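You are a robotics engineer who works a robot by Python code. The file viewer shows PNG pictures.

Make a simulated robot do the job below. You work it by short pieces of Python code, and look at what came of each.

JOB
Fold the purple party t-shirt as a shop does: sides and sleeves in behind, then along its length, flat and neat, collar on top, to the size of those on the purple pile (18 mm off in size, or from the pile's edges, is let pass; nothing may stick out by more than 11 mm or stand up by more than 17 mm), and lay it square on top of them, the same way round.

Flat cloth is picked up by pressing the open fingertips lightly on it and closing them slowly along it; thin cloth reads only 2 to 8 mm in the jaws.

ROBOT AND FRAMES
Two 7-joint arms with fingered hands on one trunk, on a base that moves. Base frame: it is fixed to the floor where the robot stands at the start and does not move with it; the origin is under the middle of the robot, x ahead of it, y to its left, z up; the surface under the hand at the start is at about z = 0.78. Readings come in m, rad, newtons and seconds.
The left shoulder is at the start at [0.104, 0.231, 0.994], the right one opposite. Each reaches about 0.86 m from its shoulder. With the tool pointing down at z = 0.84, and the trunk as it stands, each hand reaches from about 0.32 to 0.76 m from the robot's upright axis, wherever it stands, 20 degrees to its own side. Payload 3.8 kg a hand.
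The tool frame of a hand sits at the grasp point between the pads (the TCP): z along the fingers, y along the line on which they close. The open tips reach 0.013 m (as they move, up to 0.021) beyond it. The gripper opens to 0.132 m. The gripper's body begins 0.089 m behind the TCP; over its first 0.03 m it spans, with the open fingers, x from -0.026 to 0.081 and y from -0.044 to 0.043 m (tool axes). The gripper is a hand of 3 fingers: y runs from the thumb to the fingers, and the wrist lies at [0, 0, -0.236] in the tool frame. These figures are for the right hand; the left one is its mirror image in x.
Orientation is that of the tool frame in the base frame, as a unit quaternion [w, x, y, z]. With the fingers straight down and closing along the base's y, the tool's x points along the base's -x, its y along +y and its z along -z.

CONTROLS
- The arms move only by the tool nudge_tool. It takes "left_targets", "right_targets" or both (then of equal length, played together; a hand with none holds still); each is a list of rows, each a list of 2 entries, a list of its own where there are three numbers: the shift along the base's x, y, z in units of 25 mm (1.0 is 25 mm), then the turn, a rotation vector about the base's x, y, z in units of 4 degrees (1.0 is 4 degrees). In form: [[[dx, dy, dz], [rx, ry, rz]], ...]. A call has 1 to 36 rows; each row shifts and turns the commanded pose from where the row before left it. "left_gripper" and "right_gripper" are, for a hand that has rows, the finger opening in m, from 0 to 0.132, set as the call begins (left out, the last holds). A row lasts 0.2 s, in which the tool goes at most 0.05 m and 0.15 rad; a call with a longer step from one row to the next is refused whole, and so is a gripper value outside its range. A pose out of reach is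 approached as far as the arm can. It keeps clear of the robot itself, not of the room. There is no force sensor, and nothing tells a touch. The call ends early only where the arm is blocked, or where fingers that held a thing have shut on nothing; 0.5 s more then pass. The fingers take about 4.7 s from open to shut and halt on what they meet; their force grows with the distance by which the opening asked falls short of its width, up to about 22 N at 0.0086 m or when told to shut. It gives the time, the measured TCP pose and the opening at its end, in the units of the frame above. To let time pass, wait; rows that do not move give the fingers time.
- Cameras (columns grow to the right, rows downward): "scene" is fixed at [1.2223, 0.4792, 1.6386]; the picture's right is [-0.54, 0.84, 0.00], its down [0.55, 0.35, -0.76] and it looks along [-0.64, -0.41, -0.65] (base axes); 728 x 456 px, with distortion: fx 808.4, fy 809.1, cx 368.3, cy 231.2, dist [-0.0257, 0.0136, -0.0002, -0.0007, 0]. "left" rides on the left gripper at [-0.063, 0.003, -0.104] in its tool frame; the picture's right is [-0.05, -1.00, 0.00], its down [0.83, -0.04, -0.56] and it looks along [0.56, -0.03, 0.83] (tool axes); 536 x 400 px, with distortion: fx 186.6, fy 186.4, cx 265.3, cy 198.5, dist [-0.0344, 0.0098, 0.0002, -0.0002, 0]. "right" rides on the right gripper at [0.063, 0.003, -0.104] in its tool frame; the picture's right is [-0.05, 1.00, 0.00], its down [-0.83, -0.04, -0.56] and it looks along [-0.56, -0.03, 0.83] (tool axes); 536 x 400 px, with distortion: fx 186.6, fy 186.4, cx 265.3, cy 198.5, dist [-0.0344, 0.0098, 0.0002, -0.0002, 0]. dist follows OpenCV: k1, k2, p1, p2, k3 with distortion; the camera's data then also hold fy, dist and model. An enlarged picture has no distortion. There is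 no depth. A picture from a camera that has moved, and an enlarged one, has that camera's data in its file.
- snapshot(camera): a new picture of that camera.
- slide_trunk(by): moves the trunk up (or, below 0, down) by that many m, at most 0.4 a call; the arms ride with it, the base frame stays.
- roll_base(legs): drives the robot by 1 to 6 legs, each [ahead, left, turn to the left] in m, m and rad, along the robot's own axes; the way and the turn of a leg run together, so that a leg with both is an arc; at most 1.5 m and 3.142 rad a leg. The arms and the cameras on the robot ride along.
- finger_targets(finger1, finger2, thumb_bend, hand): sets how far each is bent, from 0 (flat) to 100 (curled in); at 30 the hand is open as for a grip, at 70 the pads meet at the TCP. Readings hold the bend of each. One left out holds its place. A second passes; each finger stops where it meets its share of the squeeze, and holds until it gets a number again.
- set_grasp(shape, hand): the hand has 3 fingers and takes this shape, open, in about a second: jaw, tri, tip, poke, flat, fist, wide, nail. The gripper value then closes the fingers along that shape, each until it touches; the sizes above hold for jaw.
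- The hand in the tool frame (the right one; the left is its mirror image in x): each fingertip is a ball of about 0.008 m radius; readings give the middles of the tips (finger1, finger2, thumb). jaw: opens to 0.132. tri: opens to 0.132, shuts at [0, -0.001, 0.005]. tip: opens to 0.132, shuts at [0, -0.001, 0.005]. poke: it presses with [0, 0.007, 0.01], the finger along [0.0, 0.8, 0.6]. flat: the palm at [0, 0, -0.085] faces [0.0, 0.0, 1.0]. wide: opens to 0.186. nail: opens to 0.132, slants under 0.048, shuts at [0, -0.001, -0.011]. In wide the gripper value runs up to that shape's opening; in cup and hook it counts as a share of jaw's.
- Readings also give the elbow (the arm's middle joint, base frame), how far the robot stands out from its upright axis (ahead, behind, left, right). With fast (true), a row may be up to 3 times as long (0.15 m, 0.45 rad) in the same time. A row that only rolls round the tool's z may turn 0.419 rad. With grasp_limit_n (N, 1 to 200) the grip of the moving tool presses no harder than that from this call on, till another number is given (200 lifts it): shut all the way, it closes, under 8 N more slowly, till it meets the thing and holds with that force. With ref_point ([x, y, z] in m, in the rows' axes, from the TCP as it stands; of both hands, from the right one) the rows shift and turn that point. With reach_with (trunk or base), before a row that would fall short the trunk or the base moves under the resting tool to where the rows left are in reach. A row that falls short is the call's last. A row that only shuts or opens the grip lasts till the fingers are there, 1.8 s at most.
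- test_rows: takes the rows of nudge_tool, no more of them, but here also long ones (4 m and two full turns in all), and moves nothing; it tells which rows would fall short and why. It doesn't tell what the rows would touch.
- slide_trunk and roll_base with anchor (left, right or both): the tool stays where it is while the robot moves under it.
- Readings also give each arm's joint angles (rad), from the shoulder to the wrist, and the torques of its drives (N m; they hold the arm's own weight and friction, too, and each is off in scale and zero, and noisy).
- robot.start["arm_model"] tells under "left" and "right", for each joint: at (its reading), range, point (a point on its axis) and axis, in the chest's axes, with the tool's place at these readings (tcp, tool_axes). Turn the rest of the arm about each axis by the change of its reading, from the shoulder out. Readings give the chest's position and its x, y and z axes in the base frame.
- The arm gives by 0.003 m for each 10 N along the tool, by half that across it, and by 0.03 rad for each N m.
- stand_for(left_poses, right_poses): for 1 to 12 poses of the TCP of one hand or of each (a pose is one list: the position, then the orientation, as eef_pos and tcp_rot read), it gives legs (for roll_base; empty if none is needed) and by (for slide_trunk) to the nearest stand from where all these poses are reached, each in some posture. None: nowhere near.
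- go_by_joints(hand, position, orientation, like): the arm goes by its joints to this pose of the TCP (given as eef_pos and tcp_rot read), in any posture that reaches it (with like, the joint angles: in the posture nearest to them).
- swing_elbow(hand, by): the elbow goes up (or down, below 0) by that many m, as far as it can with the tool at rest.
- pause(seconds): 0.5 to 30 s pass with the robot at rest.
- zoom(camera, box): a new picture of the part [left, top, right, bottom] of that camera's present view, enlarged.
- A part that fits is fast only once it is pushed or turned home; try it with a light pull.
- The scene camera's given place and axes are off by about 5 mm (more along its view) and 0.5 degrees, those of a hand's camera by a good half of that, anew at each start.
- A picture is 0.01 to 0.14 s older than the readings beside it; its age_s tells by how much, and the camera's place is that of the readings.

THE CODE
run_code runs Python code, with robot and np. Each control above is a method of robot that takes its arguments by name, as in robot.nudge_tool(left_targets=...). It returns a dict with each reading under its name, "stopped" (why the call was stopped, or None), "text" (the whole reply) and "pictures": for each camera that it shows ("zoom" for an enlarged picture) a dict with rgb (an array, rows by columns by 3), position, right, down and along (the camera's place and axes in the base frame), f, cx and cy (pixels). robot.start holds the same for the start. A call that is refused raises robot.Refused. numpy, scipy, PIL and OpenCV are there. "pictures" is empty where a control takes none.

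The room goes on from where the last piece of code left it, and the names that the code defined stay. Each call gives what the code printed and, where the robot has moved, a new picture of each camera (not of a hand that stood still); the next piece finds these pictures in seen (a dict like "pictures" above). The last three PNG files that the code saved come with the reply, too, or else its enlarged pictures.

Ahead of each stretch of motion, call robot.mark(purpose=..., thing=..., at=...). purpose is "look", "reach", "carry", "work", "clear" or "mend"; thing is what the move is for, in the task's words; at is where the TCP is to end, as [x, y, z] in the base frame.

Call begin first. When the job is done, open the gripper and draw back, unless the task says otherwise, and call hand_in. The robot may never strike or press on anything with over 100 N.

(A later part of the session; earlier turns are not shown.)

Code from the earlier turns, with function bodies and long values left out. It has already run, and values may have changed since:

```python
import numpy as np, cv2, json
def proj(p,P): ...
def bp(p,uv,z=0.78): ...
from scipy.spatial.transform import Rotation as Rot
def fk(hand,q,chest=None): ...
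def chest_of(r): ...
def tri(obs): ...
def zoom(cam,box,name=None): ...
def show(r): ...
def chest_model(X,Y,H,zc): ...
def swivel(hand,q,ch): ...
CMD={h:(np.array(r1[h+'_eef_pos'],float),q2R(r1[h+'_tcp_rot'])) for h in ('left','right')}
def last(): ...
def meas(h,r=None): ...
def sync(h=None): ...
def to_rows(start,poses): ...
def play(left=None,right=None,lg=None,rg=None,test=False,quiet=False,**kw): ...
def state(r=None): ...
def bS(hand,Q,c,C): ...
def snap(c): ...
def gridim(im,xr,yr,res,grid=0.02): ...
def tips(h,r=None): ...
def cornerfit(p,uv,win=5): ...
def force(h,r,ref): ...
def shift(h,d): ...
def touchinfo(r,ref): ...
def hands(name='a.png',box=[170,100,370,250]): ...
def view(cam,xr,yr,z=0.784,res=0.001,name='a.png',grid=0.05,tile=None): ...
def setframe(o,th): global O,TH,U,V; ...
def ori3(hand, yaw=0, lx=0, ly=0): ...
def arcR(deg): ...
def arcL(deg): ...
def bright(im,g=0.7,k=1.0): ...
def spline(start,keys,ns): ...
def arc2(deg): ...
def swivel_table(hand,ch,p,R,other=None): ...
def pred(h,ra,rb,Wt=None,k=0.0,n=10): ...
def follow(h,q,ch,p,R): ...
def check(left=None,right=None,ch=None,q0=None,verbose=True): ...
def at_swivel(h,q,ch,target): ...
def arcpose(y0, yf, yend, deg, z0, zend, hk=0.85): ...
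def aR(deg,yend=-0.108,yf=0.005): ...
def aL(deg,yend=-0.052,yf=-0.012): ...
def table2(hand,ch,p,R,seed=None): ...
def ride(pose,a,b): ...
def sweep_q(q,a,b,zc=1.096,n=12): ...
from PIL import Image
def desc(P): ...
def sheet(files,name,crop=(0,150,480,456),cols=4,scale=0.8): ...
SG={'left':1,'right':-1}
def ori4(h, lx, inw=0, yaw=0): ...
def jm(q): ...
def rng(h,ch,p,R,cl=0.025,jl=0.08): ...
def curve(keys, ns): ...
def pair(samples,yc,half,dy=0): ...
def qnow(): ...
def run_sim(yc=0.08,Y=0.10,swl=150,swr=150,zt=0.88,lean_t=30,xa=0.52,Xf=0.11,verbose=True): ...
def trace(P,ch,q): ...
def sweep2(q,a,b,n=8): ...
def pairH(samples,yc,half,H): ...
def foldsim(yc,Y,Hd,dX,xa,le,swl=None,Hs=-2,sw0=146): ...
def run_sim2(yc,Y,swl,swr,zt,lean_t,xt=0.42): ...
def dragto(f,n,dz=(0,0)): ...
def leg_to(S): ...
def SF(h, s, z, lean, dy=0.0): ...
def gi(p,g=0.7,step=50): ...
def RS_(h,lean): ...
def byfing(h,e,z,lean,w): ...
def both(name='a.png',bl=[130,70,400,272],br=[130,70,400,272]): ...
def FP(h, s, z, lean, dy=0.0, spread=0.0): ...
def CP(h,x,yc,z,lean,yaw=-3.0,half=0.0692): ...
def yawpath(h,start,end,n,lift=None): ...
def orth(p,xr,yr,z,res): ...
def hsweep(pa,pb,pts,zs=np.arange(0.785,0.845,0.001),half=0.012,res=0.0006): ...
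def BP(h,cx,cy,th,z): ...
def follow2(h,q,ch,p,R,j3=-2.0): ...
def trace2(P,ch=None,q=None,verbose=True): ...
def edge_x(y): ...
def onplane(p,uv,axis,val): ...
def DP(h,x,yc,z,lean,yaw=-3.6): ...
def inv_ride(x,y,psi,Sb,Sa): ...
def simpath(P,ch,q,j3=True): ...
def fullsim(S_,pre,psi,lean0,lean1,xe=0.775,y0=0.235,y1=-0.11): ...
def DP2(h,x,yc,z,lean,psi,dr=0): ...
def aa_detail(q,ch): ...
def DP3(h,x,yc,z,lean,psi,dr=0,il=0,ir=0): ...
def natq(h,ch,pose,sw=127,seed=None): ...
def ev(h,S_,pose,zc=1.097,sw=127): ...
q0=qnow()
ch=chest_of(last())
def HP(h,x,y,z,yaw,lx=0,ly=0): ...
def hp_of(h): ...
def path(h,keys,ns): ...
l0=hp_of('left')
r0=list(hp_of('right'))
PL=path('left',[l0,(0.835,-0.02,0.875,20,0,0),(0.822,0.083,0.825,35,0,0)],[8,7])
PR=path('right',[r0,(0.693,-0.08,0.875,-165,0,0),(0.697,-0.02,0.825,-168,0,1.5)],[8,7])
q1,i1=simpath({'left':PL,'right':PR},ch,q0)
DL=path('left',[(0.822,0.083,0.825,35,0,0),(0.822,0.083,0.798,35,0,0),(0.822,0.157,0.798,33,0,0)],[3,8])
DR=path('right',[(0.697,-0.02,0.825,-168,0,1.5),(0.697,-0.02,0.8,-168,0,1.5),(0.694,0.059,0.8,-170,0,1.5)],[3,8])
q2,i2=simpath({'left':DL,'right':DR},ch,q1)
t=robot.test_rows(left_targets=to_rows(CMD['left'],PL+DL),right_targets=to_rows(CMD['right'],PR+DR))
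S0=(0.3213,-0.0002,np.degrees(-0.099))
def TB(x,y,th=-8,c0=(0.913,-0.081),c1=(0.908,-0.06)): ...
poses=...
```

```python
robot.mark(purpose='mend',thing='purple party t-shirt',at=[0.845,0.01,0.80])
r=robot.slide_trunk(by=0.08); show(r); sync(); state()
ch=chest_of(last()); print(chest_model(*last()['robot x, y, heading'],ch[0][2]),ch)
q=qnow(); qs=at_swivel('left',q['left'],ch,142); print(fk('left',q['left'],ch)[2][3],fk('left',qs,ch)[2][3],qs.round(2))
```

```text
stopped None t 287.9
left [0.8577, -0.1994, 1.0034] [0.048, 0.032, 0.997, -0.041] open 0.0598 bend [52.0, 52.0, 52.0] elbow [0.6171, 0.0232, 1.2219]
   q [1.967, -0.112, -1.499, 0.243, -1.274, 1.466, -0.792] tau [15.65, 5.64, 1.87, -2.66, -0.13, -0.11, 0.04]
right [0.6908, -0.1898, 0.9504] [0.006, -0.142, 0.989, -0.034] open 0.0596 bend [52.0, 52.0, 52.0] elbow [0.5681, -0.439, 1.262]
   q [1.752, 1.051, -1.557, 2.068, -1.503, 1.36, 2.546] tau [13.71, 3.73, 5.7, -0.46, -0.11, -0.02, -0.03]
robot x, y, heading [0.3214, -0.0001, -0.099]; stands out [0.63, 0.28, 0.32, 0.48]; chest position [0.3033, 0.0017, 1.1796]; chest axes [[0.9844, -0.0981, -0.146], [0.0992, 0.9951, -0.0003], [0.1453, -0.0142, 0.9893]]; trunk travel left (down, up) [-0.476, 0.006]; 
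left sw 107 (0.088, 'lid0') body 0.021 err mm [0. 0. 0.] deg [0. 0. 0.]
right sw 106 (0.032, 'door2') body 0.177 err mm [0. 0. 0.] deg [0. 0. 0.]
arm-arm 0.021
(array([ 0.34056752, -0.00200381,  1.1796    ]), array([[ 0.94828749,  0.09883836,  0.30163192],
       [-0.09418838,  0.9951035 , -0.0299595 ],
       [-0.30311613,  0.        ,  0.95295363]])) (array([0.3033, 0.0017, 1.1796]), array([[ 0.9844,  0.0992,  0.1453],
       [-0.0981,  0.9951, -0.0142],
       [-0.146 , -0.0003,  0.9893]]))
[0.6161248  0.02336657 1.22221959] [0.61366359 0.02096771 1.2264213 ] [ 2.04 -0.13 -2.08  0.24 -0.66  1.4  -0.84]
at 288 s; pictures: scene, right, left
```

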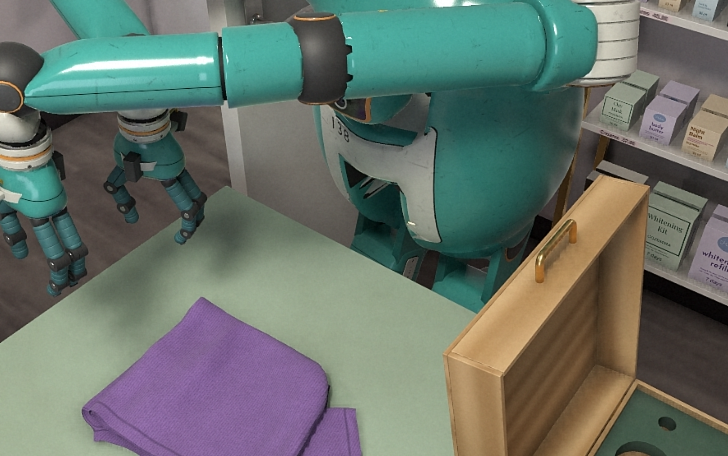

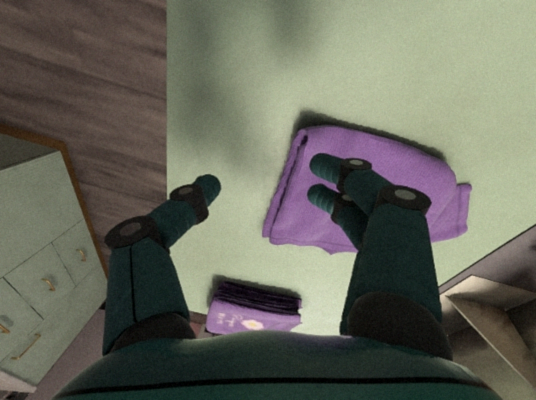

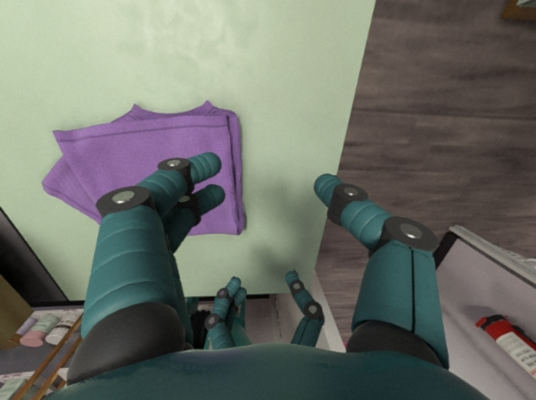

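```python
def chest_model(X,Y,H,zc):
    px=np.interp(zc,[0.9,0.9792,1.0962,1.1796],[0.07,0.0605,0.0335,-0.0182]); pit=np.interp(zc,[0.9,0.9792,1.0962,1.1796],[40,33.9,24.42,8.39])
    Rz=Rot.from_euler('z',H).as_matrix()
    return np.array([X,Y,0])+Rz@np.array([px,0,zc]), Rz@Rot.from_euler('y',pit,degrees=True).as_matrix()
print('shoulders',[fk(h,qnow()[h],ch)[2][1].round(3) for h in SG])
_=view('left',(0.62,0.98),(-0.25,0.25),z=0.789,res=0.0005,name='c.png',tile=(110,82))
poses={'pressL0':('left',HP('left',0.845,0.01,0.8,25)),'pressL1':('left',HP('left',*TB(0.845,0.01),0.8,17)),'pressR':('right',HP('right',0.70,-0.05,0.8,-10)),
 'cornerL':('left',HP('left',0.89,0.125,0.8,82,0,0)),'cornerL_lean':('left',HP('left',0.89,0.125,0.8,82,0,15)),
 'liftL':('left',HP('left',0.76,0.14,0.99,50,10,10)),'cornerR':('right',HP('right',0.86,-0.12,0.8,-8,0,0)),'cornerR-8':('right',HP('right',0.86,-0.12,0.8,-8,-8,0)),'liftR':('right',HP('right',0.72,-0.10,0.99,-8,0,0))}
for S_,zc in [(S0,1.1796),(S0,1.15)]:
    print(S_,zc)
    for k,(h,p_) in poses.items(): print('    %-13s'%k,' | '.join(ev(h,S_,p_,zc,sw) for sw in (105,120,135)))
poses={'layR':('right',HP('right',0.41,-0.05,0.815,-9,45,0)),'layR20':('right',HP('right',0.41,-0.05,0.815,-9,20,0)),'layL':('left',HP('left',0.46,0.18,0.83,-9,20,0)),'flapL':('left',HP('left',0.43,0.03,0.80,-99,0,0)),
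 'midR':('right',HP('right',0.50,-0.06,0.97,-9,20,0)),'behindR':('right',(np.array([0.395,-0.05,0.78]),RS_('right',50))),'behindL':('left',(np.array([0.41,0.088,0.78]),RS_('left',50))),'upR':('right',(np.array([0.47,-0.06,1.0]),RS_('right',10)))}
for S_,zc in [((0,0.055,-1),1.1796),((0.06,0.055,-3),1.1796),((0.10,0.055,-3),1.1796)]:
    print(S_,zc)
    for k,(h,p_) in poses.items(): print('    %-13s'%k,' | '.join(ev(h,S_,p_,zc,sw) for sw in (105,120,135)))
```

```text
shoulders [array([0.369, 0.231, 1.201]), array([ 0.323, -0.237,  1.197])]
(0.3213, -0.0002, np.float64(-5.672282171795151)) 1.1796
    pressL0       0.011lidhandle6 b0.13 j4 1.18 sw106 | 0.038lidhandle6 b0.13 j4 1.18 sw119 | 0.067lidhandle4 b0.12 j4 1.17 sw134
    pressL1       -0.013lidhandle6 b0.14 j4 1.21 sw104 | 0.020lidhandle6 b0.14 j4 1.20 sw119 | 0.056lidhandle4 b0.13 j4 1.20 sw134
    pressR        0.054door0 b0.13 j4 1.72 sw105 | 0.055door0 b0.13 j4 1.72 sw120 | 0.056door0 b0.12 j4 1.71 sw134
    cornerL       -0.049lidhandle6 b0.16 j4 1.14 sw104 | -0.013lidhandle6 b0.15 j4 1.14 sw119 | 0.021lidhandle6 b0.15 j4 1.13 sw134
    cornerL_lean  -0.007lidhandle6 b0.13 j4 1.01 sw105 | 0.014lidhandle6 b0.13 j4 1.00 sw119 | 0.045lidhandle6 b0.13 j4 1.00 sw134
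    liftL         0.057lidhandle4 b0.19 j4 2.04 sw105 | 0.091lid0 b0.19 j4 2.04 sw120 | 0.092lid17 b0.18 j4 2.03 sw135
    cornerR       0.053door0 b0.12 j4 1.00 sw104 | 0.054door0 b0.12 j4 1.00 sw120 | 0.055door0 b0.11 j4 1.00 sw134
    cornerR-8     0.053door0 b0.10 j4 0.69 sw105 | 0.054door0 b0.10 j4 0.68 sw119 | 0.054door0 b0.10 j4 0.68 sw134
    liftR         0.052door1 b0.17 j4 1.85 sw104 | 0.056door1 b0.17 j4 1.85 sw120 | 0.058door0 b0.15 j4 1.84 sw134
(0.3213, -0.0002, np.float64(-5.672282171795151)) 1.15
    pressL0       -0.008lidhandle6 b0.14 j4 1.35 sw104 | 0.025lidhandle6 b0.14 j4 1.34 sw119 | 0.053lidhandle3 b0.13 j4 1.34 sw134
    pressL1       -0.030lidhandle6 b0.15 j4 1.37 sw104 | 0.007lidhandle6 b0.15 j4 1.37 sw119 | 0.043lidhandle3 b0.14 j4 1.37 sw134
    pressR        0.053door0 b0.14 j4 1.84 sw105 | 0.054door0 b0.14 j4 1.83 sw120 | 0.055door0 b0.12 j4 1.83 sw134
    cornerL       -0.055lidhandle5 b0.17 j4 1.31 sw104 | -0.019lidhandle6 b0.17 j4 1.31 sw120 | 0.015lidhandle5 b0.16 j4 1.31 sw133
    cornerL_lean  -0.027lidhandle6 b0.15 j4 1.20 sw106 | -0.002lidhandle6 b0.15 j4 1.20 sw119 | 0.034lidhandle5 b0.14 j4 1.20 sw134
    liftL         0.035lidhandle4 b0.20 j4 2.11 sw104 | 0.062lid0 b0.19 j4 2.10 sw120 | 0.067lid0 b0.18 j4 2.10 sw135
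    cornerR       0.053door0 b0.14 j4 1.20 sw104 | 0.054door0 b0.14 j4 1.19 sw120 | 0.054door0 b0.13 j4 1.19 sw134
    cornerR-8     0.053door0 b0.12 j4 0.96 sw104 | 0.054door0 b0.12 j4 0.96 sw119 | 0.054door0 b0.12 j4 0.95 sw134
    liftR         0.055door0 b0.17 j4 1.91 sw104 | 0.056door0 b0.17 j4 1.91 sw120 | 0.057door0 b0.16 j4 1.91 sw134
(0, 0.055, -1) 1.1796
    layR          0.025door6 b0.07 j4 2.20 sw112 | 0.050door6 b0.07 j4 2.20 sw120 | 0.102door0 b0.07 j4 2.19 sw135
    layR20        -0.009door6 b0.14 j4 2.06 sw106 | 0.023door6 b0.14 j4 2.06 sw120 | 0.069door6 b0.14 j4 2.05 sw135
    layL          0.074lid10 b0.18 j4 1.97 sw105 | 0.075lid10 b0.17 j4 1.96 sw120 | 0.083lid11 b0.16 j4 1.96 sw135
    flapL         0.074lid7 b0.12 j4 1.45 sw105 | 0.079table16 b0.11 j4 1.45 sw119 | 0.079table16 b0.10 j4 1.44 sw134
    midR          -0.020door6 b0.18 j4 1.87 sw105 | 0.003door6 b0.18 j4 1.87 sw120 | 0.036door6 b0.17 j4 1.86 sw133
    behindR       0.088lever7 b0.06 j4 2.12 sw127 | 0.088lever7 b0.06 j4 2.12 sw127 | 0.093table16 b0.06 j4 2.11 sw134
    behindL       0.072lid6 b0.06 j4 2.02 sw115 | 0.075lid6 b0.06 j4 2.02 sw120 | 0.087table16 b0.06 j4 2.01 sw134
    upR           -0.016door6 b0.18 j4 1.82 sw104 | 0.005door6 b0.18 j4 1.82 sw120 | 0.039door6 b0.17 j4 1.81 sw134
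(0.06, 0.055, -3) 1.1796
    layR          0.066door6 b0.02 j4 2.32 sw114 | 0.086door5 b0.02 j4 2.32 sw120 | 0.102table16 b0.02 j4 2.31 sw135
    layR20        -0.004door6 b0.09 j4 2.22 sw105 | 0.037door6 b0.09 j4 2.22 sw120 | 0.090door6 b0.09 j4 2.21 sw136
    layL          0.047lid10 b0.14 j4 2.20 sw105 | 0.049lid10 b0.14 j4 2.20 sw120 | 0.062lid10 b0.14 j4 2.19 sw135
    flapL         0.026lid6 b0.13 j4 1.72 sw105 | 0.072lid7 b0.12 j4 1.71 sw121 | 0.079table16 b0.11 j4 1.71 sw134
    midR          -0.032door6 b0.18 j4 2.07 sw104 | -0.007door6 b0.18 j4 2.07 sw120 | 0.033door6 b0.17 j4 2.06 sw135
    behindR       0.084lever5 b0.01 j4 2.22 sw118 | 0.090lever5 b0.01 j4 2.22 sw119 | 0.093table16 b0.01 j4 2.21 sw135
    behindL       0.017lid6 b0.01 j4 2.15 sw110 | 0.044lid6 b0.01 j4 2.14 sw120 | 0.087table16 b0.01 j4 2.13 sw135
    upR           -0.029door6 b0.18 j4 2.02 sw105 | -0.008door6 b0.18 j4 2.02 sw120 | 0.028door6 b0.17 j4 2.02 sw135
(0.1, 0.055, -3) 1.1796
    layR          0.082lever4 b-0.01 j4 2.40 sw111 | 0.102table16 b-0.01 j4 2.39 sw120 | 0.102table16 b-0.01 j4 2.39 sw135
    layR20        0.022door5 b0.05 j4 2.34 sw105 | 0.059door5 b0.05 j4 2.33 sw120 | 0.101table16 b0.05 j4 2.32 sw134
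    layL          0.025lid8 b0.10 j4 2.33 sw105 | 0.033lid10 b0.10 j4 2.32 sw120 | 0.050lid10 b0.10 j4 2.31 sw135
    flapL         0.013lid6 b0.13 j4 1.84 sw105 | 0.064lid7 b0.12 j4 1.84 sw120 | 0.079table16 b0.10 j4 1.84 sw134
    midR          -0.014door6 b0.14 j4 2.22 sw105 | -0.003door6 b0.14 j4 2.22 sw120 | 0.030door6 b0.14 j4 2.21 sw135
    behindR       0.087lever4 b-0.02 j4 2.28 sw112 | 0.093table16 b-0.02 j4 2.27 sw120 | 0.093table16 b-0.02 j4 2.27 sw123
    behindL       0.012lid6 b-0.03 j4 2.20 sw106 | 0.065lid6 b-0.03 j4 2.19 sw120 | 0.087table16 b-0.03 j4 2.19 sw129
    upR           -0.018door6 b0.15 j4 2.17 sw104 | -0.011door6 b0.15 j4 2.17 sw120 | 0.023door6 b0.15 j4 2.17 sw135
at 288 s; pictures: c.png
```

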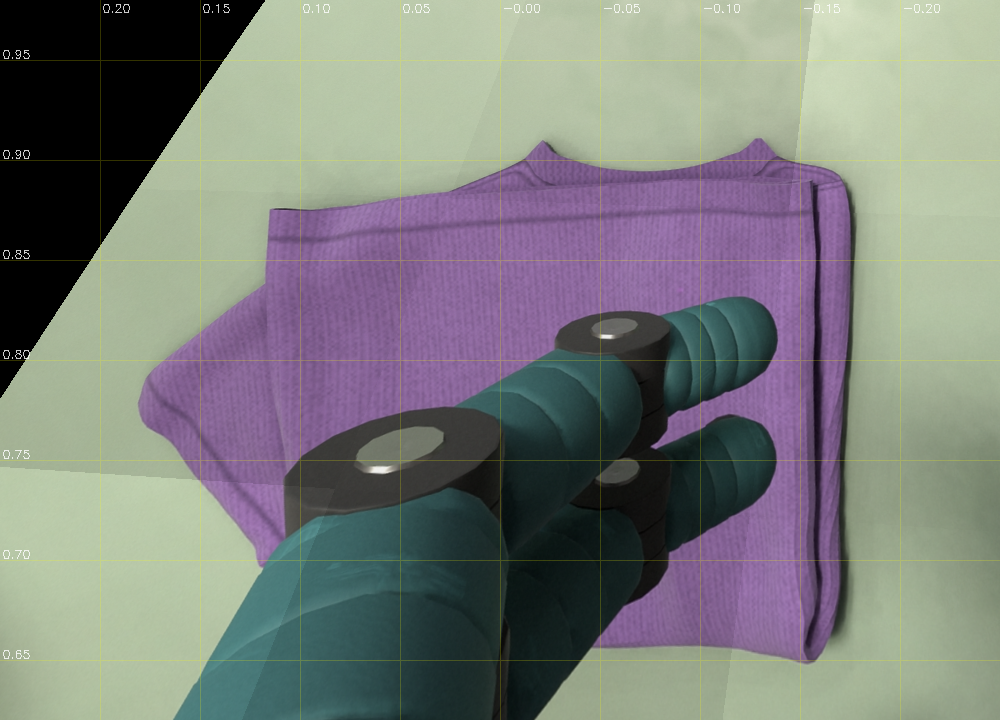

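```python
for yc in (-0.065,-0.03):
  poses={'layR':('right',HP('right',0.405,yc-0.065,0.815,-4,45,0)),'midR':('right',HP('right',0.50,yc-0.065,0.95,-4,30,0)),'behindR':('right',(np.array([0.39,yc-0.069,0.78]),RS_('right',50))),'closeR':('right',(np.array([0.42,yc-0.069,0.80]),RS_('right',45))),'upR':('right',(np.array([0.49,yc-0.069,0.97]),RS_('right',25))),'behindL':('left',(np.array([0.40,yc+0.069,0.78]),RS_('left',50)))}
  for S_ in [(0,0.055,-1),(0.04,0.10,-8),(0.04,0.14,-12),(0.07,0.14,-10)]:
    print(yc,S_)
    for k,(h,p_) in poses.items(): print('    %-9s'%k,' | '.join(ev(h,S_,p_,1.1796,sw) for sw in (125,140)))
```

```text
-0.065 (0, 0.055, -1)
    layR      X | X
    midR      -0.046door6 b0.19 j4 2.07 sw125 | 0.000door6 b0.18 j4 2.06 sw140
    behindR   X | X
    closeR    X | X
    upR       -0.043door6 b0.19 j4 2.04 sw125 | -0.001door6 b0.18 j4 2.03 sw139
    behindL   0.092table16 b0.05 j4 1.83 sw125 | 0.092table16 b0.04 j4 1.82 sw138
-0.065 (0.04, 0.1, -8)
    layR      X | X
    midR      -0.033door6 b0.19 j4 2.12 sw125 | 0.010door6 b0.18 j4 2.12 sw139
    behindR   X | X
    closeR    X | X
    upR       -0.032door6 b0.20 j4 2.10 sw125 | 0.009door6 b0.18 j4 2.09 sw138
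    behindL   0.092table16 b0.03 j4 1.81 sw125 | 0.092table16 b0.02 j4 1.81 sw139
-0.065 (0.04, 0.14, -12)
    layR      X | X
    midR      -0.013door6 b0.20 j4 2.05 sw125 | 0.026door6 b0.18 j4 2.05 sw138
    behindR   X | X
    closeR    X | X
    upR       -0.009door6 b0.20 j4 2.03 sw125 | 0.035door6 b0.18 j4 2.02 sw140
    behindL   0.092table16 b0.03 j4 1.71 sw125 | 0.092table16 b0.01 j4 1.70 sw140
-0.065 (0.07, 0.14, -10)
    layR      X | X
    midR      -0.024door6 b0.20 j4 2.20 sw125 | 0.022door6 b0.19 j4 2.19 sw140
    behindR   X | X
    closeR    X | X
    upR       -0.020door6 b0.20 j4 2.18 sw125 | 0.027door6 b0.19 j4 2.17 sw140
    behindL   0.092table16 b0.01 j4 1.72 sw125 | 0.092table16 b-0.01 j4 1.72 sw139
-0.03 (0, 0.055, -1)
    layR      0.102door0 b0.09 j4 2.26 sw156 | 0.102door0 b0.09 j4 2.26 sw156
    midR      -0.019door6 b0.18 j4 2.04 sw125 | 0.026door6 b0.17 j4 2.04 sw140
    behindR   0.095table16 b0.08 j4 2.18 sw153 | 0.095table16 b0.08 j4 2.18 sw153
    closeR    0.040door6 b0.10 j4 2.18 sw130 | 0.075door6 b0.10 j4 2.18 sw140
    upR       -0.018door6 b0.18 j4 2.02 sw125 | 0.025door6 b0.17 j4 2.01 sw140
    behindL   0.093table16 b0.05 j4 1.92 sw123 | 0.093table16 b0.05 j4 1.91 sw140
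-0.03 (0.04, 0.1, -8)
    layR      X | X
    midR      -0.007door6 b0.18 j4 2.12 sw126 | 0.036door6 b0.17 j4 2.11 sw140
    behindR   X | X
    closeR    X | X
    upR       -0.007door6 b0.19 j4 2.09 sw125 | 0.037door6 b0.17 j4 2.08 sw140
    behindL   0.093table16 b0.02 j4 1.92 sw125 | 0.093table16 b0.02 j4 1.92 sw140
-0.03 (0.04, 0.14, -12)
    layR      X | X
    midR      0.008door6 b0.19 j4 2.06 sw125 | 0.052door6 b0.17 j4 2.05 sw139
    behindR   X | X
    closeR    X | X
    upR       0.010door6 b0.19 j4 2.04 sw125 | 0.054door6 b0.17 j4 2.03 sw139
    behindL   0.093table16 b0.03 j4 1.83 sw125 | 0.093table16 b0.02 j4 1.82 sw139
-0.03 (0.07, 0.14, -10)
    layR      X | X
    midR      -0.002door6 b0.19 j4 2.21 sw125 | 0.041door6 b0.18 j4 2.20 sw138
    behindR   X | X
    closeR    X | X
    upR       0.000door6 b0.20 j4 2.18 sw125 | 0.047door6 b0.18 j4 2.18 sw140
    behindL   0.093table16 b0.01 j4 1.84 sw125 | 0.093table16 b0.00 j4 1.84 sw140
at 288 s; pictures: none, as the robot has not moved
```

```python
q0=qnow(); ch=chest_of(last())
l0=hp_of('left'); r0=list(hp_of('right')); r0[3]=r0[3]-360 if r0[3]>0 else r0[3]
print(np.round(l0,3),np.round(r0,3))
PL=path('left',[l0,(0.85,-0.08,0.96,8,0,0),(0.845,0.02,0.89,20,0,0)],[9,11])
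PR=path('right',[r0,(0.68,-0.13,0.925,-95,0,0),(0.70,-0.045,0.89,-10,0,-1.5)],[9,11])
q1,i1=simpath({'left':PL,'right':PR},ch,q0); print(i1,q1,[swivel(h,q1[h],ch) for h in SG])
t=robot.test_rows(left_targets=to_rows(CMD['left'],PL),right_targets=to_rows(CMD['right'],PR)); print(t['text'])
print(max((b[1]*a[1].inv()).magnitude() for a,b in zip(PR[:-1],PR[1:])))
```

```text
[ 0.858 -0.199  1.003 -3.677  5.353 -4.878] [   0.691   -0.19     0.95  -163.659    1.235   -3.761]
{'L': (0.035, 'lidhandle6@19'), 'R': (0.033, 'door2@0'), 'body': 0.045, 'aa': 0.041, 'em': {'left': 0, 'right': 0}, 'j7': 2.43} {'left': array([ 1.72675232,  0.6302456 , -1.65635324,  1.32487799, -1.37861671,  1.24331456, -0.11827477]), 'right': array([ 1.7000825 ,  0.59552504, -1.5509631 ,  1.80069521, -1.57336981,  1.31821009,  0.05251887])} [np.float64(110.32727246705142), np.float64(103.0768322925666)]
every row is in reach
left fingertips at the last pose, as now bent (base frame): [[0.844, 0.06, 0.886], [0.822, 0.051, 0.885], [0.859, -0.017, 0.886]]
right fingertips at the last pose, as now bent (base frame): [[0.705, -0.084, 0.886], [0.682, -0.08, 0.886], [0.707, -0.007, 0.885]]
0.135877719691587
at 288 s; pictures: scene
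```

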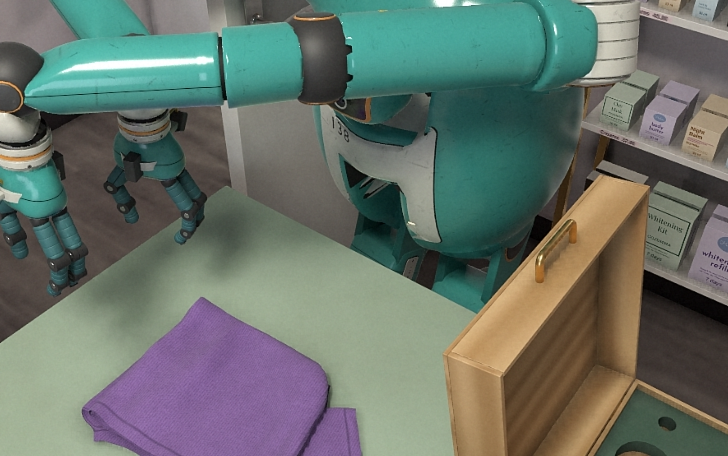

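```python
r=play(PL,PR,lg=0.12,rg=0.12); state()
def elbow_to(h,sw):
    ch=chest_of(last()); q=qnow()[h]; qs=natq(h,ch,meas(h),sw,seed=q+1e-9)
    dz=fk(h,qs,ch)[2][3][2]-fk(h,q,ch)[2][3][2]; print(h,'elbow by',round(dz,3),qs.round(2)); return float(dz)
dz=elbow_to('left',142)
r=robot.swing_elbow(hand='left',by=dz); show(r); state()
```

```text
stopped None t 292.3
left [0.8459, 0.0199, 0.8898] [0.001, -0.172, 0.985, 0.001] open 0.1197 bend [34.0, 34.0, 34.0] elbow [0.6922, 0.258, 1.2211]
   q [1.744, 0.628, -1.684, 1.325, -1.361, 1.225, -0.122] tau [16.33, 3.06, 5.57, -2.61, -0.09, 0.08, 0.04]
right [0.7001, -0.0446, 0.8898] [0.013, 0.996, -0.085, 0.002] open 0.1197 bend [34.0, 33.0, 34.0] elbow [0.6359, -0.319, 1.2059]
   q [1.695, 0.592, -1.545, 1.801, -1.58, 1.326, 0.051] tau [15.89, 4.89, 5.85, 0.31, -0.08, 0.02, 0.02]
robot x, y, heading [0.3213, -0.0002, -0.099]; stands out [0.61, 0.28, 0.37, 0.35]; chest position [0.3037, 0.0013, 1.1796]; chest axes [[0.9844, -0.0981, -0.1463], [0.0992, 0.9951, 0.0], [0.1456, -0.0145, 0.9892]]; trunk travel left (down, up) [-0.476, 0.006]; 
left sw 112 (0.04, 'lidhandle6') body 0.146 err mm [ 0.9 -0.1 -0.2] deg [ 0.1 -0.1 -0.2]
right sw 103 (0.054, 'door0') body 0.142 err mm [ 0.1  0.4 -0.2] deg [-0.  -0.1  0.2]
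arm-arm 0.04
left elbow by 0.07 [ 2.03  0.51 -2.19  1.32 -0.88  0.92 -0.29]
stopped None t 293.6
left [0.8464, 0.02, 0.8907] [0.002, -0.17, 0.985, 0.001] open 0.1197 bend [34.0, 34.0, 34.0] elbow [0.68, 0.2079, 1.289]
   q [2.023, 0.524, -2.169, 1.319, -0.908, 0.935, -0.279] tau [15.78, 3.7, 4.22, -4.7, -0.14, 0.12, 0.05]
right [0.7, -0.0444, 0.8898] [0.013, 0.996, -0.086, 0.002] open 0.1197 bend [34.0, 33.0, 34.0] elbow [0.6371, -0.32, 1.2062]
   q [1.696, 0.595, -1.543, 1.805, -1.581, 1.326, 0.056] tau [15.48, 4.97, 6.47, 0.24, 0.04, 0.05, -0.05]
robot x, y, heading [0.3213, -0.0002, -0.099]; stands out [0.61, 0.28, 0.32, 0.35]; chest position [0.3043, 0.0015, 1.1792]; chest axes [[0.9839, -0.0981, -0.1494], [0.0992, 0.9951, -0.0002], [0.1487, -0.0146, 0.9888]]; trunk travel left (down, up) [-0.476, 0.006]; 
left sw 140 (0.089, 'lid0') body 0.131 err mm [ 1.4 -0.   0.7] deg [ 0.2 -0.2 -0.4]
right sw 103 (0.054, 'door0') body 0.142 err mm [ 0.   0.6 -0.2] deg [-0.  -0.1  0.1]
arm-arm 0.041
at 294 s; pictures: scene, right, left
```

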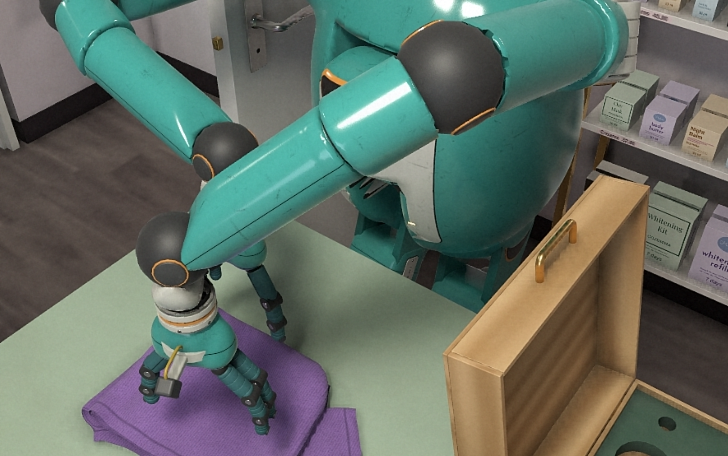

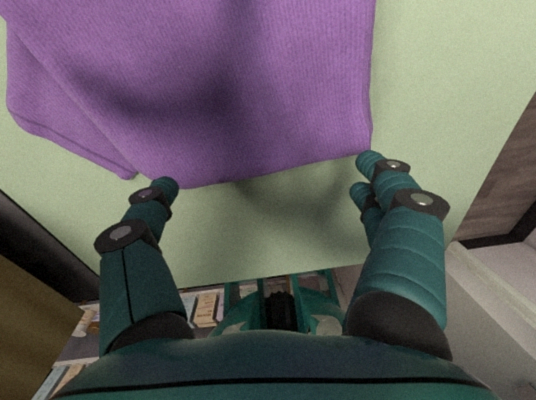

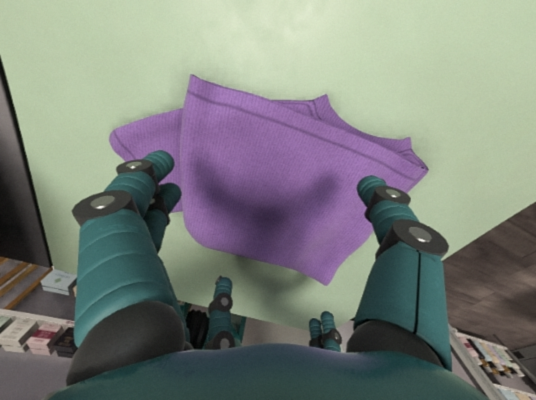

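```python
PL=path('left',[(0.845,0.02,0.89,20,0,0),(0.845,0.02,0.806,20,0,0)],[6]); PR=path('right',[(0.70,-0.045,0.89,-10,0,-1.5),(0.708,-0.045,0.811,-10,0,-1.5)],[6])
ref=play(PL,PR,quiet=True); touchinfo(ref,ref)
r=play([HP('left',0.845,0.02,0.802,20),HP('left',0.845,0.02,0.799,20)],[HP('right',0.708,-0.045,0.806,-10,0,-1.5),HP('right',0.708,-0.045,0.803,-10,0,-1.5)],quiet=True); touchinfo(r,ref); state()
```

```text
left z 0.8059 err [ 1.3 -0.2 -0.1] F [-0. -0. -0.] tips z [5.9 4.7 4.1] open 0.1197
   right z 0.8107 err [-0.5  0.6 -0.3] F [-0. -0. -0.] tips z [4.8 6.6 4.4] open 0.1197
   left z 0.7998 err [0.6 0.  0.8] F [ 0.1 -0.5  0.4] tips z [5.9 4.7 4.1] open 0.1197
   right z 0.8033 err [-0.1  0.3  0.3] F [-0.1  0.1  1.9] tips z [4.8 6.1 4.4] open 0.1199
left sw 142 (0.076, 'lidhandle3') body 0.118 err mm [0.6 0.  0.8] deg [ 0.1 -0.1 -0.3]
right sw 102 (0.053, 'door0') body 0.13 err mm [-0.1  0.3  0.3] deg [ 0.1 -0.2  0. ]
arm-arm 0.035
at 296 s; pictures: scene, right, left
```

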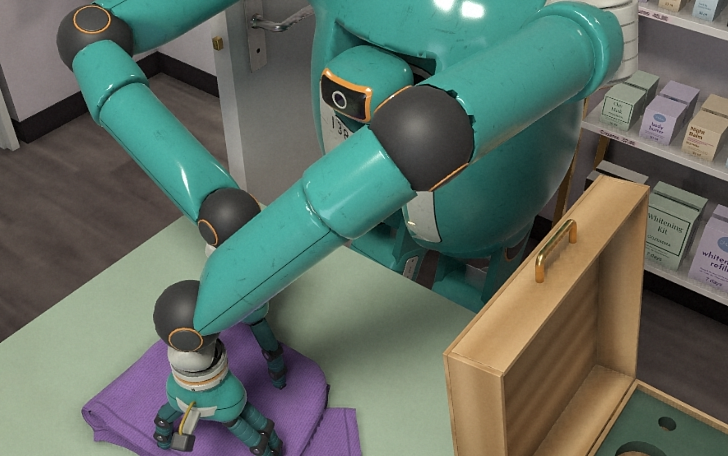

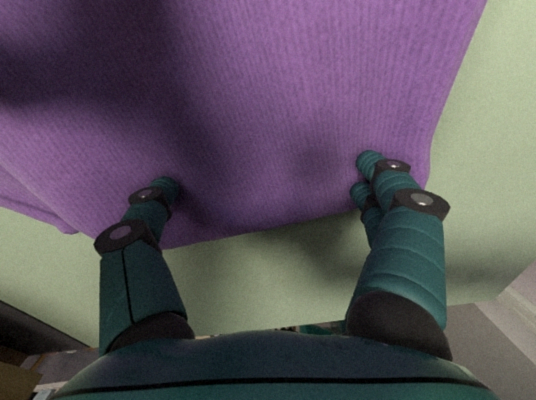

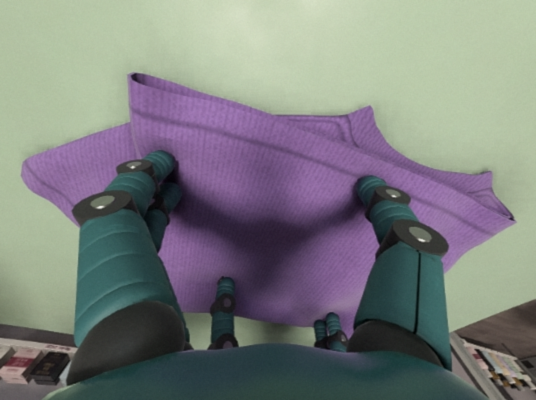

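```python
r=play([HP('left',0.845,0.02,0.7965,20)],[HP('right',0.708,-0.045,0.801,-10,0,-1.5)],quiet=True); touchinfo(r,ref)
```

```text
left z 0.7975 err [ 0.9 -0.5  1. ] F [-0.9  0.   2.7] tips z [5.9 4.7 4.1] open 0.1199
   right z 0.802 err [-0.4  0.3  1. ] F [ 0.6 -0.2  1.9] tips z [4.8 3.9 3.7] open 0.1191
at 297 s; pictures: scene
```

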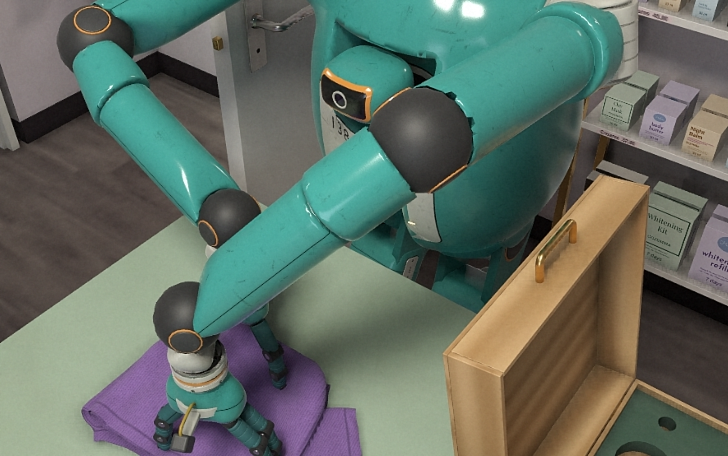

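```python
def TBt(x,y,t,th=-8,c0=(0.9095,-0.075),c1=(0.905,-0.058)):
    v=Rot.from_euler('z',th*t,degrees=True).apply([x-c0[0],y-c0[1],0]); return c0[0]+t*(c1[0]-c0[0])+v[0],c0[1]+t*(c1[1]-c0[1])+v[1]
ts=[0.08,0.22,0.4,0.6,0.78,0.92,1.0]
PL=[HP('left',*TBt(0.845,0.02,t),0.796,20-8*t) for t in ts]; PR=[HP('right',*TBt(0.708,-0.045,t),0.8,-10-8*t,0,-1.5) for t in ts]
q1,i1=simpath({'left':PL,'right':PR},chest_of(last()),qnow(),False); print(i1)
robot.mark(purpose='mend',thing='purple party t-shirt',at=[float(v) for v in PL[-1][0]])
r=play(PL,PR,quiet=True); touchinfo(r,ref); state()
```

```text
{'L': (0.064, 'lidhandle4@6'), 'R': (0.053, 'door0@0'), 'body': 0.11, 'aa': 0.035, 'em': {'left': 0, 'right': 0}, 'j7': 0.17}
   left z 0.7969 err [ 0.4 -0.6  0.9] F [ 0.2 -1.   1.9] tips z [5.9 4.7 4.6] open 0.1195
   right z 0.8015 err [-0.  -1.3  1.5] F [ 1.  -2.   2.8] tips z [4.8 6.5 3.7] open 0.121
left sw 140 (0.065, 'lidhandle4') body 0.127 err mm [ 0.4 -0.6  0.9] deg [ 0.3 -0.2 -0.2]
right sw 100 (0.053, 'door0') body 0.111 err mm [-0.  -1.3  1.5] deg [ 0.1 -0.1  0.3]
arm-arm 0.036
at 299 s; pictures: scene, right, left
```

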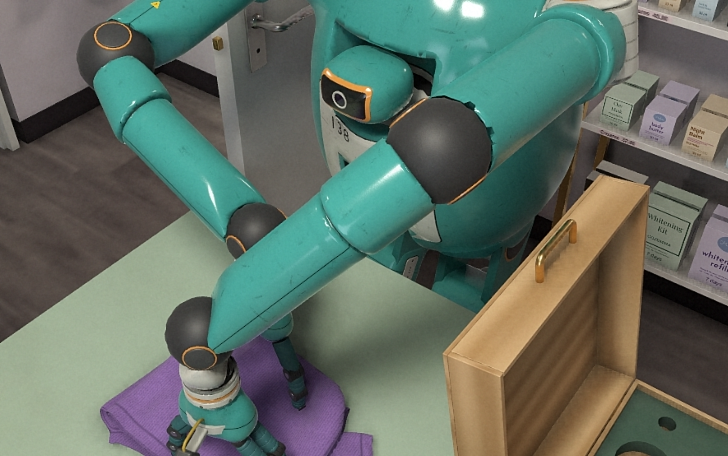

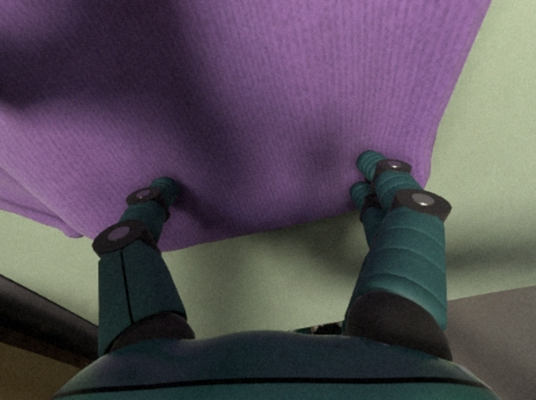

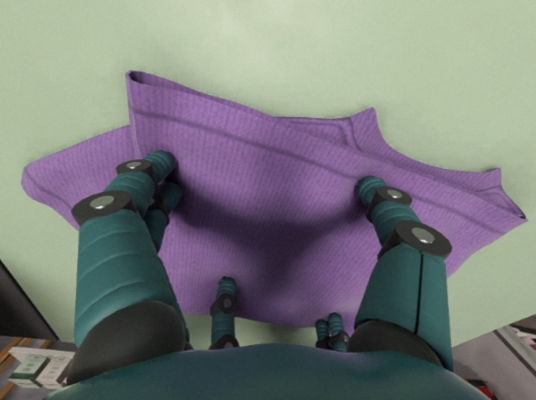

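```python
l0=hp_of('left'); r0=hp_of('right')
PL=path('left',[l0,(l0[0]+0.001,l0[1]+0.003,0.825,16,0,0),(0.872,0.09,0.848,75,0,0),(0.885,0.123,0.835,129,0,0)],[2,8,8])
PR=path('right',[r0,(r0[0]+0.003,r0[1]-0.003,0.83,-18,0,-1),(0.79,-0.075,0.855,-13,-3,0),(0.862,-0.114,0.84,-9,-6,0)],[2,8,8])
q1,i1=simpath({'left':PL,'right':PR},chest_of(last()),qnow(),False); print(i1); q1,i2=simpath({'left':PL,'right':PR},chest_of(last()),qnow()); print(i2,[swivel(h,q1[h],chest_of(last())) for h in SG],q1)
print(max((b[1]*a[1].inv()).magnitude() for a,b in zip(PL[:-1],PL[1:])))
t=robot.test_rows(left_targets=to_rows(CMD['left'],PL),right_targets=to_rows(CMD['right'],PR)); print(t['text'])
assert min(i1['L'][0],i2['L'][0])>0.012 and 'every row' in t['text']
robot.mark(purpose='mend',thing='hem of the purple party t-shirt',at=[0.862,-0.114,0.805])
r=play(PL,PR,lg=0.036,rg=0.04); state()
```

```text
{'L': (0.03, 'lidhandle6@0'), 'R': (0.053, 'door0@0'), 'body': 0.113, 'aa': 0.009, 'em': {'left': 0, 'right': 0}, 'j7': 0.76}
{'L': (0.024, 'lidhandle7@17'), 'R': (0.053, 'door0@0'), 'body': 0.113, 'aa': 0.009, 'em': {'left': 0, 'right': 0}, 'j7': 0.76} [np.float64(127.48215023208135), np.float64(99.45375174610005)] {'left': array([ 1.74483619,  0.71839486, -1.98305834,  1.22683406, -1.15899327,  1.00188045,  1.48514541]), 'right': array([ 1.57115192,  0.39065342, -1.48998221,  0.84852728, -1.44302242,  1.40145278, -0.75937908])}
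2.3058244164233948
every row is in reach
left fingertips at the last pose, as now bent (base frame): [[0.825, 0.09, 0.831], [0.84, 0.071, 0.831], [0.939, 0.166, 0.831]]
right fingertips at the last pose, as now bent (base frame): [[0.862, -0.183, 0.834], [0.839, -0.179, 0.836], [0.872, -0.046, 0.835]]
Traceback (most recent call last):
  File "code212", line 9, in <module>
    r=play(PL,PR,lg=0.036,rg=0.04); state()
  File "code18", line 27, in play
    r=robot.nudge_tool(**a,**kw)
Refused: row 1 steps farther than a row can; nothing moved
at 299 s; pictures: scene
```

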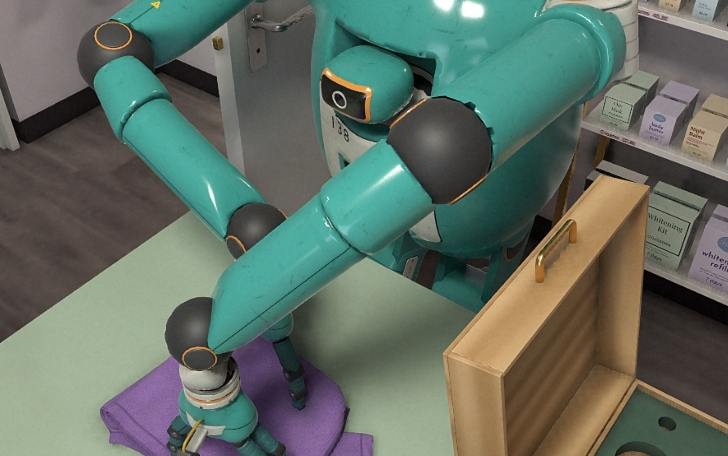

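```python
def hp_of(h,near=0):
    from scipy.optimize import least_squares
    p,R=CMD[h]
    for y0 in (0,-90,90,-170,170):
        s=least_squares(lambda v:(ori3(h,*v)*R.inv()).as_rotvec(),[y0,0,0])
        if s.cost<1e-10 and abs(s.x[1])<90 and abs(s.x[2])<90: break
    y=(s.x[0]-near+180)%360-180+near
    return (*p,y,s.x[1],s.x[2])
def pre(PL=None,PR=None,verbose=True):
    P={'left':PL,'right':PR}; ch=chest_of(last()); mx=[0,0]
    for h in SG:
        if P[h]:
            s=[CMD[h]]+P[h]
            for a,b in zip(s[:-1],s[1:]): mx=np.maximum(mx,[np.linalg.norm(b[0]-a[0]),(b[1]*a[1].inv()).magnitude()])
    q1,i1=simpath(P,ch,qnow(),False); q2,i2=simpath(P,ch,qnow(),True)
    a={h+'_targets':to_rows(CMD[h],P[h]) for h in SG if P[h]}; t=robot.test_rows(**a)['text'].split('\n')[0]
    if verbose: print('step',np.round(mx,3),t,'\n ',i1,[round(swivel(h,q1[h],ch)) for h in SG],'\n ',i2,[round(swivel(h,q2[h],ch)) for h in SG],'\n ',q1['left'].round(2),q1['right'].round(2))
    return dict(ok=('every row' in t and mx[0]<0.05 and mx[1]<0.15),clr=min(i1['L'][0],i1['R'][0],i2['L'][0],i2['R'][0]),aa=min(i1['aa'],i2['aa']),body=min(i1['body'],i2['body']),q=q1)
l0=hp_of('left'); r0=hp_of('right'); print(np.round(l0,3),np.round(r0,3))
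PL=path('left',[l0,(l0[0]+0.001,l0[1]+0.003,0.825,17,0,0),(0.872,0.09,0.848,75,0,0),(0.885,0.123,0.835,129,0,0)],[2,9,8])
PR=path('right',[r0,(r0[0]+0.003,r0[1]-0.003,0.83,-18,0,-1),(0.79,-0.075,0.855,-13,-3,0),(0.862,-0.114,0.84,-9,-6,0)],[2,9,8])
c=pre(PL,PR)
assert c['ok'] and c['clr']>0.012 and c['aa']>0.005
r=play(PL,PR,lg=0.036,rg=0.04); state()
```

```text
[ 0.854  0.045  0.796 12.     0.     0.   ] [  0.71  -0.     0.8  -18.    -0.    -1.5 ]
step [0.018 0.13 ] every row is in reach 
  {'L': (0.069, 'lidhandle4@0'), 'R': (0.053, 'door0@0'), 'body': 0.113, 'aa': 0.036, 'em': {'left': 0, 'right': 0}, 'j7': 0.76} [161, 99] 
  {'L': (0.024, 'lidhandle7@18'), 'R': (0.053, 'door0@0'), 'body': 0.113, 'aa': 0.036, 'em': {'left': 0, 'right': 0}, 'j7': 0.76} [127, 99] 
  [ 1.99  0.51 -2.55  1.22 -0.5   0.75  1.18] [ 1.57  0.39 -1.49  0.85 -1.44  1.4  -0.76]
stopped None t 303.2
left [0.8862, 0.1228, 0.8355] [0.002, 0.902, -0.431, -0.003] open 0.0355 bend [59.0, 60.0, 59.0] elbow [0.6891, 0.263, 1.246]
   q [1.861, 0.649, -2.222, 1.211, -0.908, 0.89, 1.382] tau [16.37, 3.4, 3.52, -4.19, -0.07, 0.07, 0.0]
right [0.8619, -0.1142, 0.8398] [0.005, 0.996, -0.076, -0.051] open 0.0407 bend [58.0, 58.0, 58.0] elbow [0.6431, -0.271, 1.1491]
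   q [1.58, 0.398, -1.501, 0.864, -1.436, 1.395, -0.757] tau [19.88, 5.47, 4.71, -0.26, 0.13, 0.19, -0.08]
robot x, y, heading [0.3213, -0.0002, -0.099]; stands out [0.65, 0.28, 0.38, 0.32]; chest position [0.3043, 0.0013, 1.179]; chest axes [[0.9837, -0.0981, -0.1505], [0.0992, 0.9951, 0.0001], [0.1497, -0.015, 0.9886]]; trunk travel left (down, up) [-0.476, 0.006]; 
left sw 141 (0.054, 'lidhandle4') body 0.151 err mm [ 1.2 -0.2  0.5] deg [-0.1  0.4 -0.1]
right sw 100 (0.053, 'door0') body 0.114 err mm [-0.1 -0.2 -0.2] deg [-0.1 -0.1  0.3]
arm-arm 0.145
at 303 s; pictures: scene, right, left
```

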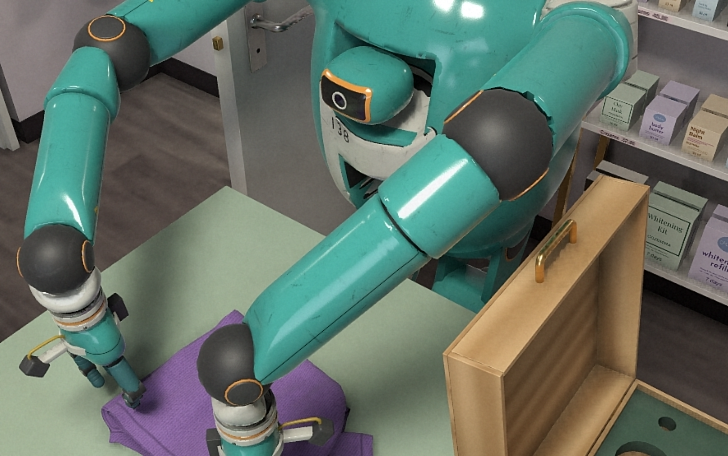

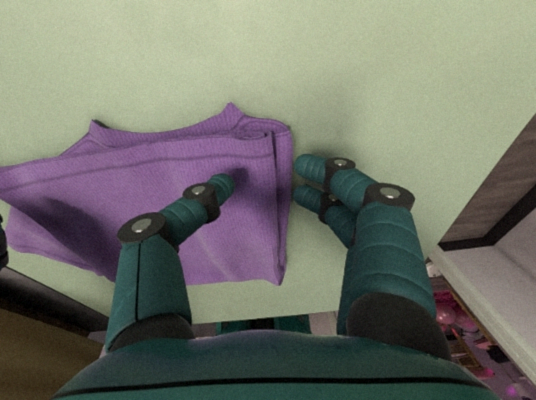

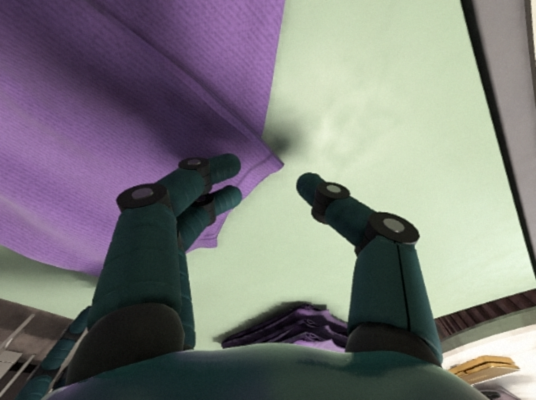

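```python
ZR=zoom('right',[195,85,335,190]); ZS=zoom('scene',[90,385,170,435]); ZL=zoom('left',[190,100,340,212])
Image.fromarray(np.hstack([gi(ZR,0.7),gi(ZL,0.8)])).save('a.png'); Image.fromarray(gi(ZS,0.9)).save('b.png')
A=view('right',(0.78,0.95),(-0.19,0.0),z=0.797,res=0.0003,name='c.png',grid=0.01)
print(tips('right').round(4),tips('left').round(4))
```

```text
[[ 0.8692 -0.1435  0.8338]
 [ 0.8461 -0.1401  0.8368]
 [ 0.8664 -0.0853  0.8352]] [[0.8583 0.1167 0.8309]
 [0.8737 0.0978 0.8305]
 [0.9068 0.1394 0.8318]]
at 303 s; pictures: a.png, b.png, c.png
```

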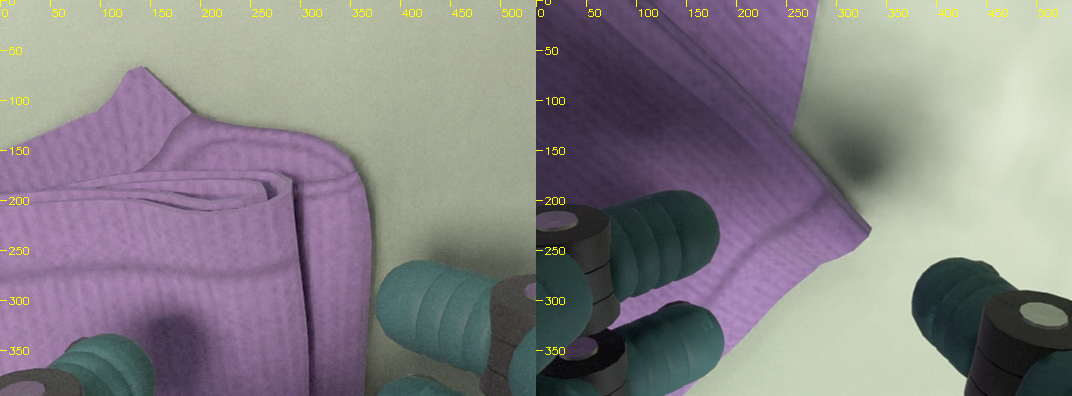

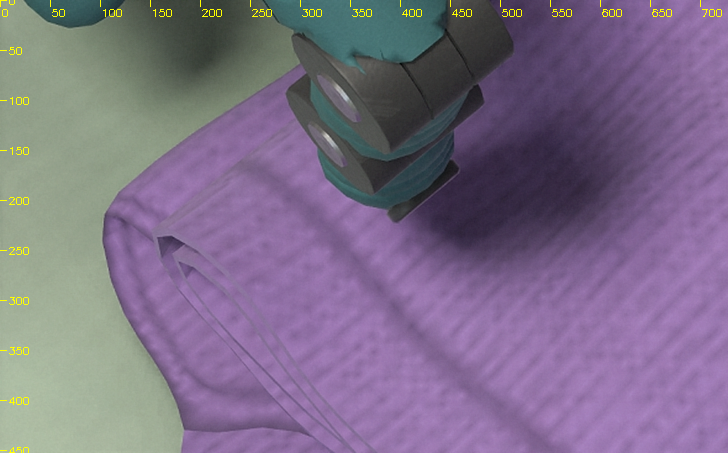

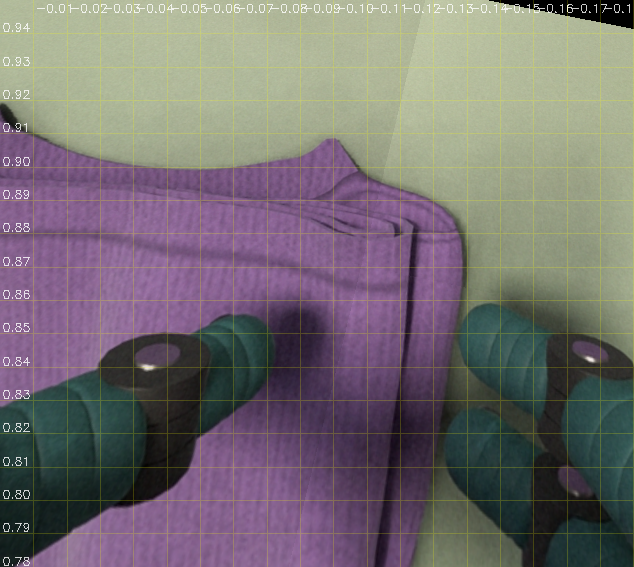

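```python
ZS2=zoom('scene',[88,385,184,445]); Image.fromarray(gi(ZS2,0.9)).save('b.png')
for h,Z in (('right',ZR),('left',ZL)): print(h,'tips projected',proj(Z,tips(h)).round(0).tolist(),'r px',[round(float(Z['f']*0.008/np.linalg.norm(t-Z['position'])),1) for t in tips(h)])
for nm,a_,b_ in [('hem tip outer',(292,183),(156,237)),('hem stitch at edge',(298,268),(236,163)),('seam on crest',(354,176),(108,215)),('collar base',(191,114),(184,430)),('inner loop',(266,183),(175,260))]:
    X,e=tri([(ZR,a_),(ZS,b_)]); print(nm,X.round(4),e)
print('scene proj of right tips',proj(ZS,tips('right')).round(0).tolist())
print('left corner',bp(ZL,[(335,229)],0.787),'shoulder cross',bp(ZL,[(254,133)],0.785),'hem edge',bp(ZL,[(285,264),(240,300),(185,355)],0.787))
```

```text
right tips projected [[428.0, 307.0], [419.0, 422.0], [109.0, 383.0]] r px [44.7, 41.1, 42.6]
left tips projected [[131.0, 239.0], [140.0, 349.0], [406.0, 315.0]] r px [42.7, 38.9, 40.7]
hem tip outer [ 0.8869 -0.1241  0.8155] [0.0013, 0.0013]
hem stitch at edge [ 0.8723 -0.1225  0.8178] [0.0006, 0.0006]
seam on crest [ 0.8854 -0.1355  0.8117] [0.0004, 0.0004]
collar base [ 0.8999 -0.1078  0.801 ] [0.0002, 0.0002]
inner loop [ 0.8878 -0.1195  0.8149] [0.0012, 0.0012]
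scene proj of right tips [[118.0, 13.0], [255.0, -100.0], [435.0, 179.0]]
left corner [[0.90028524 0.13170935 0.787     ]] shoulder cross [[0.86988155 0.13550969 0.785     ]] hem edge [[0.89754614 0.11617113 0.787     ]
 [0.8958139  0.10022819 0.787     ]
 [0.8958161  0.07618579 0.787     ]]
at 303 s; pictures: b.png
```

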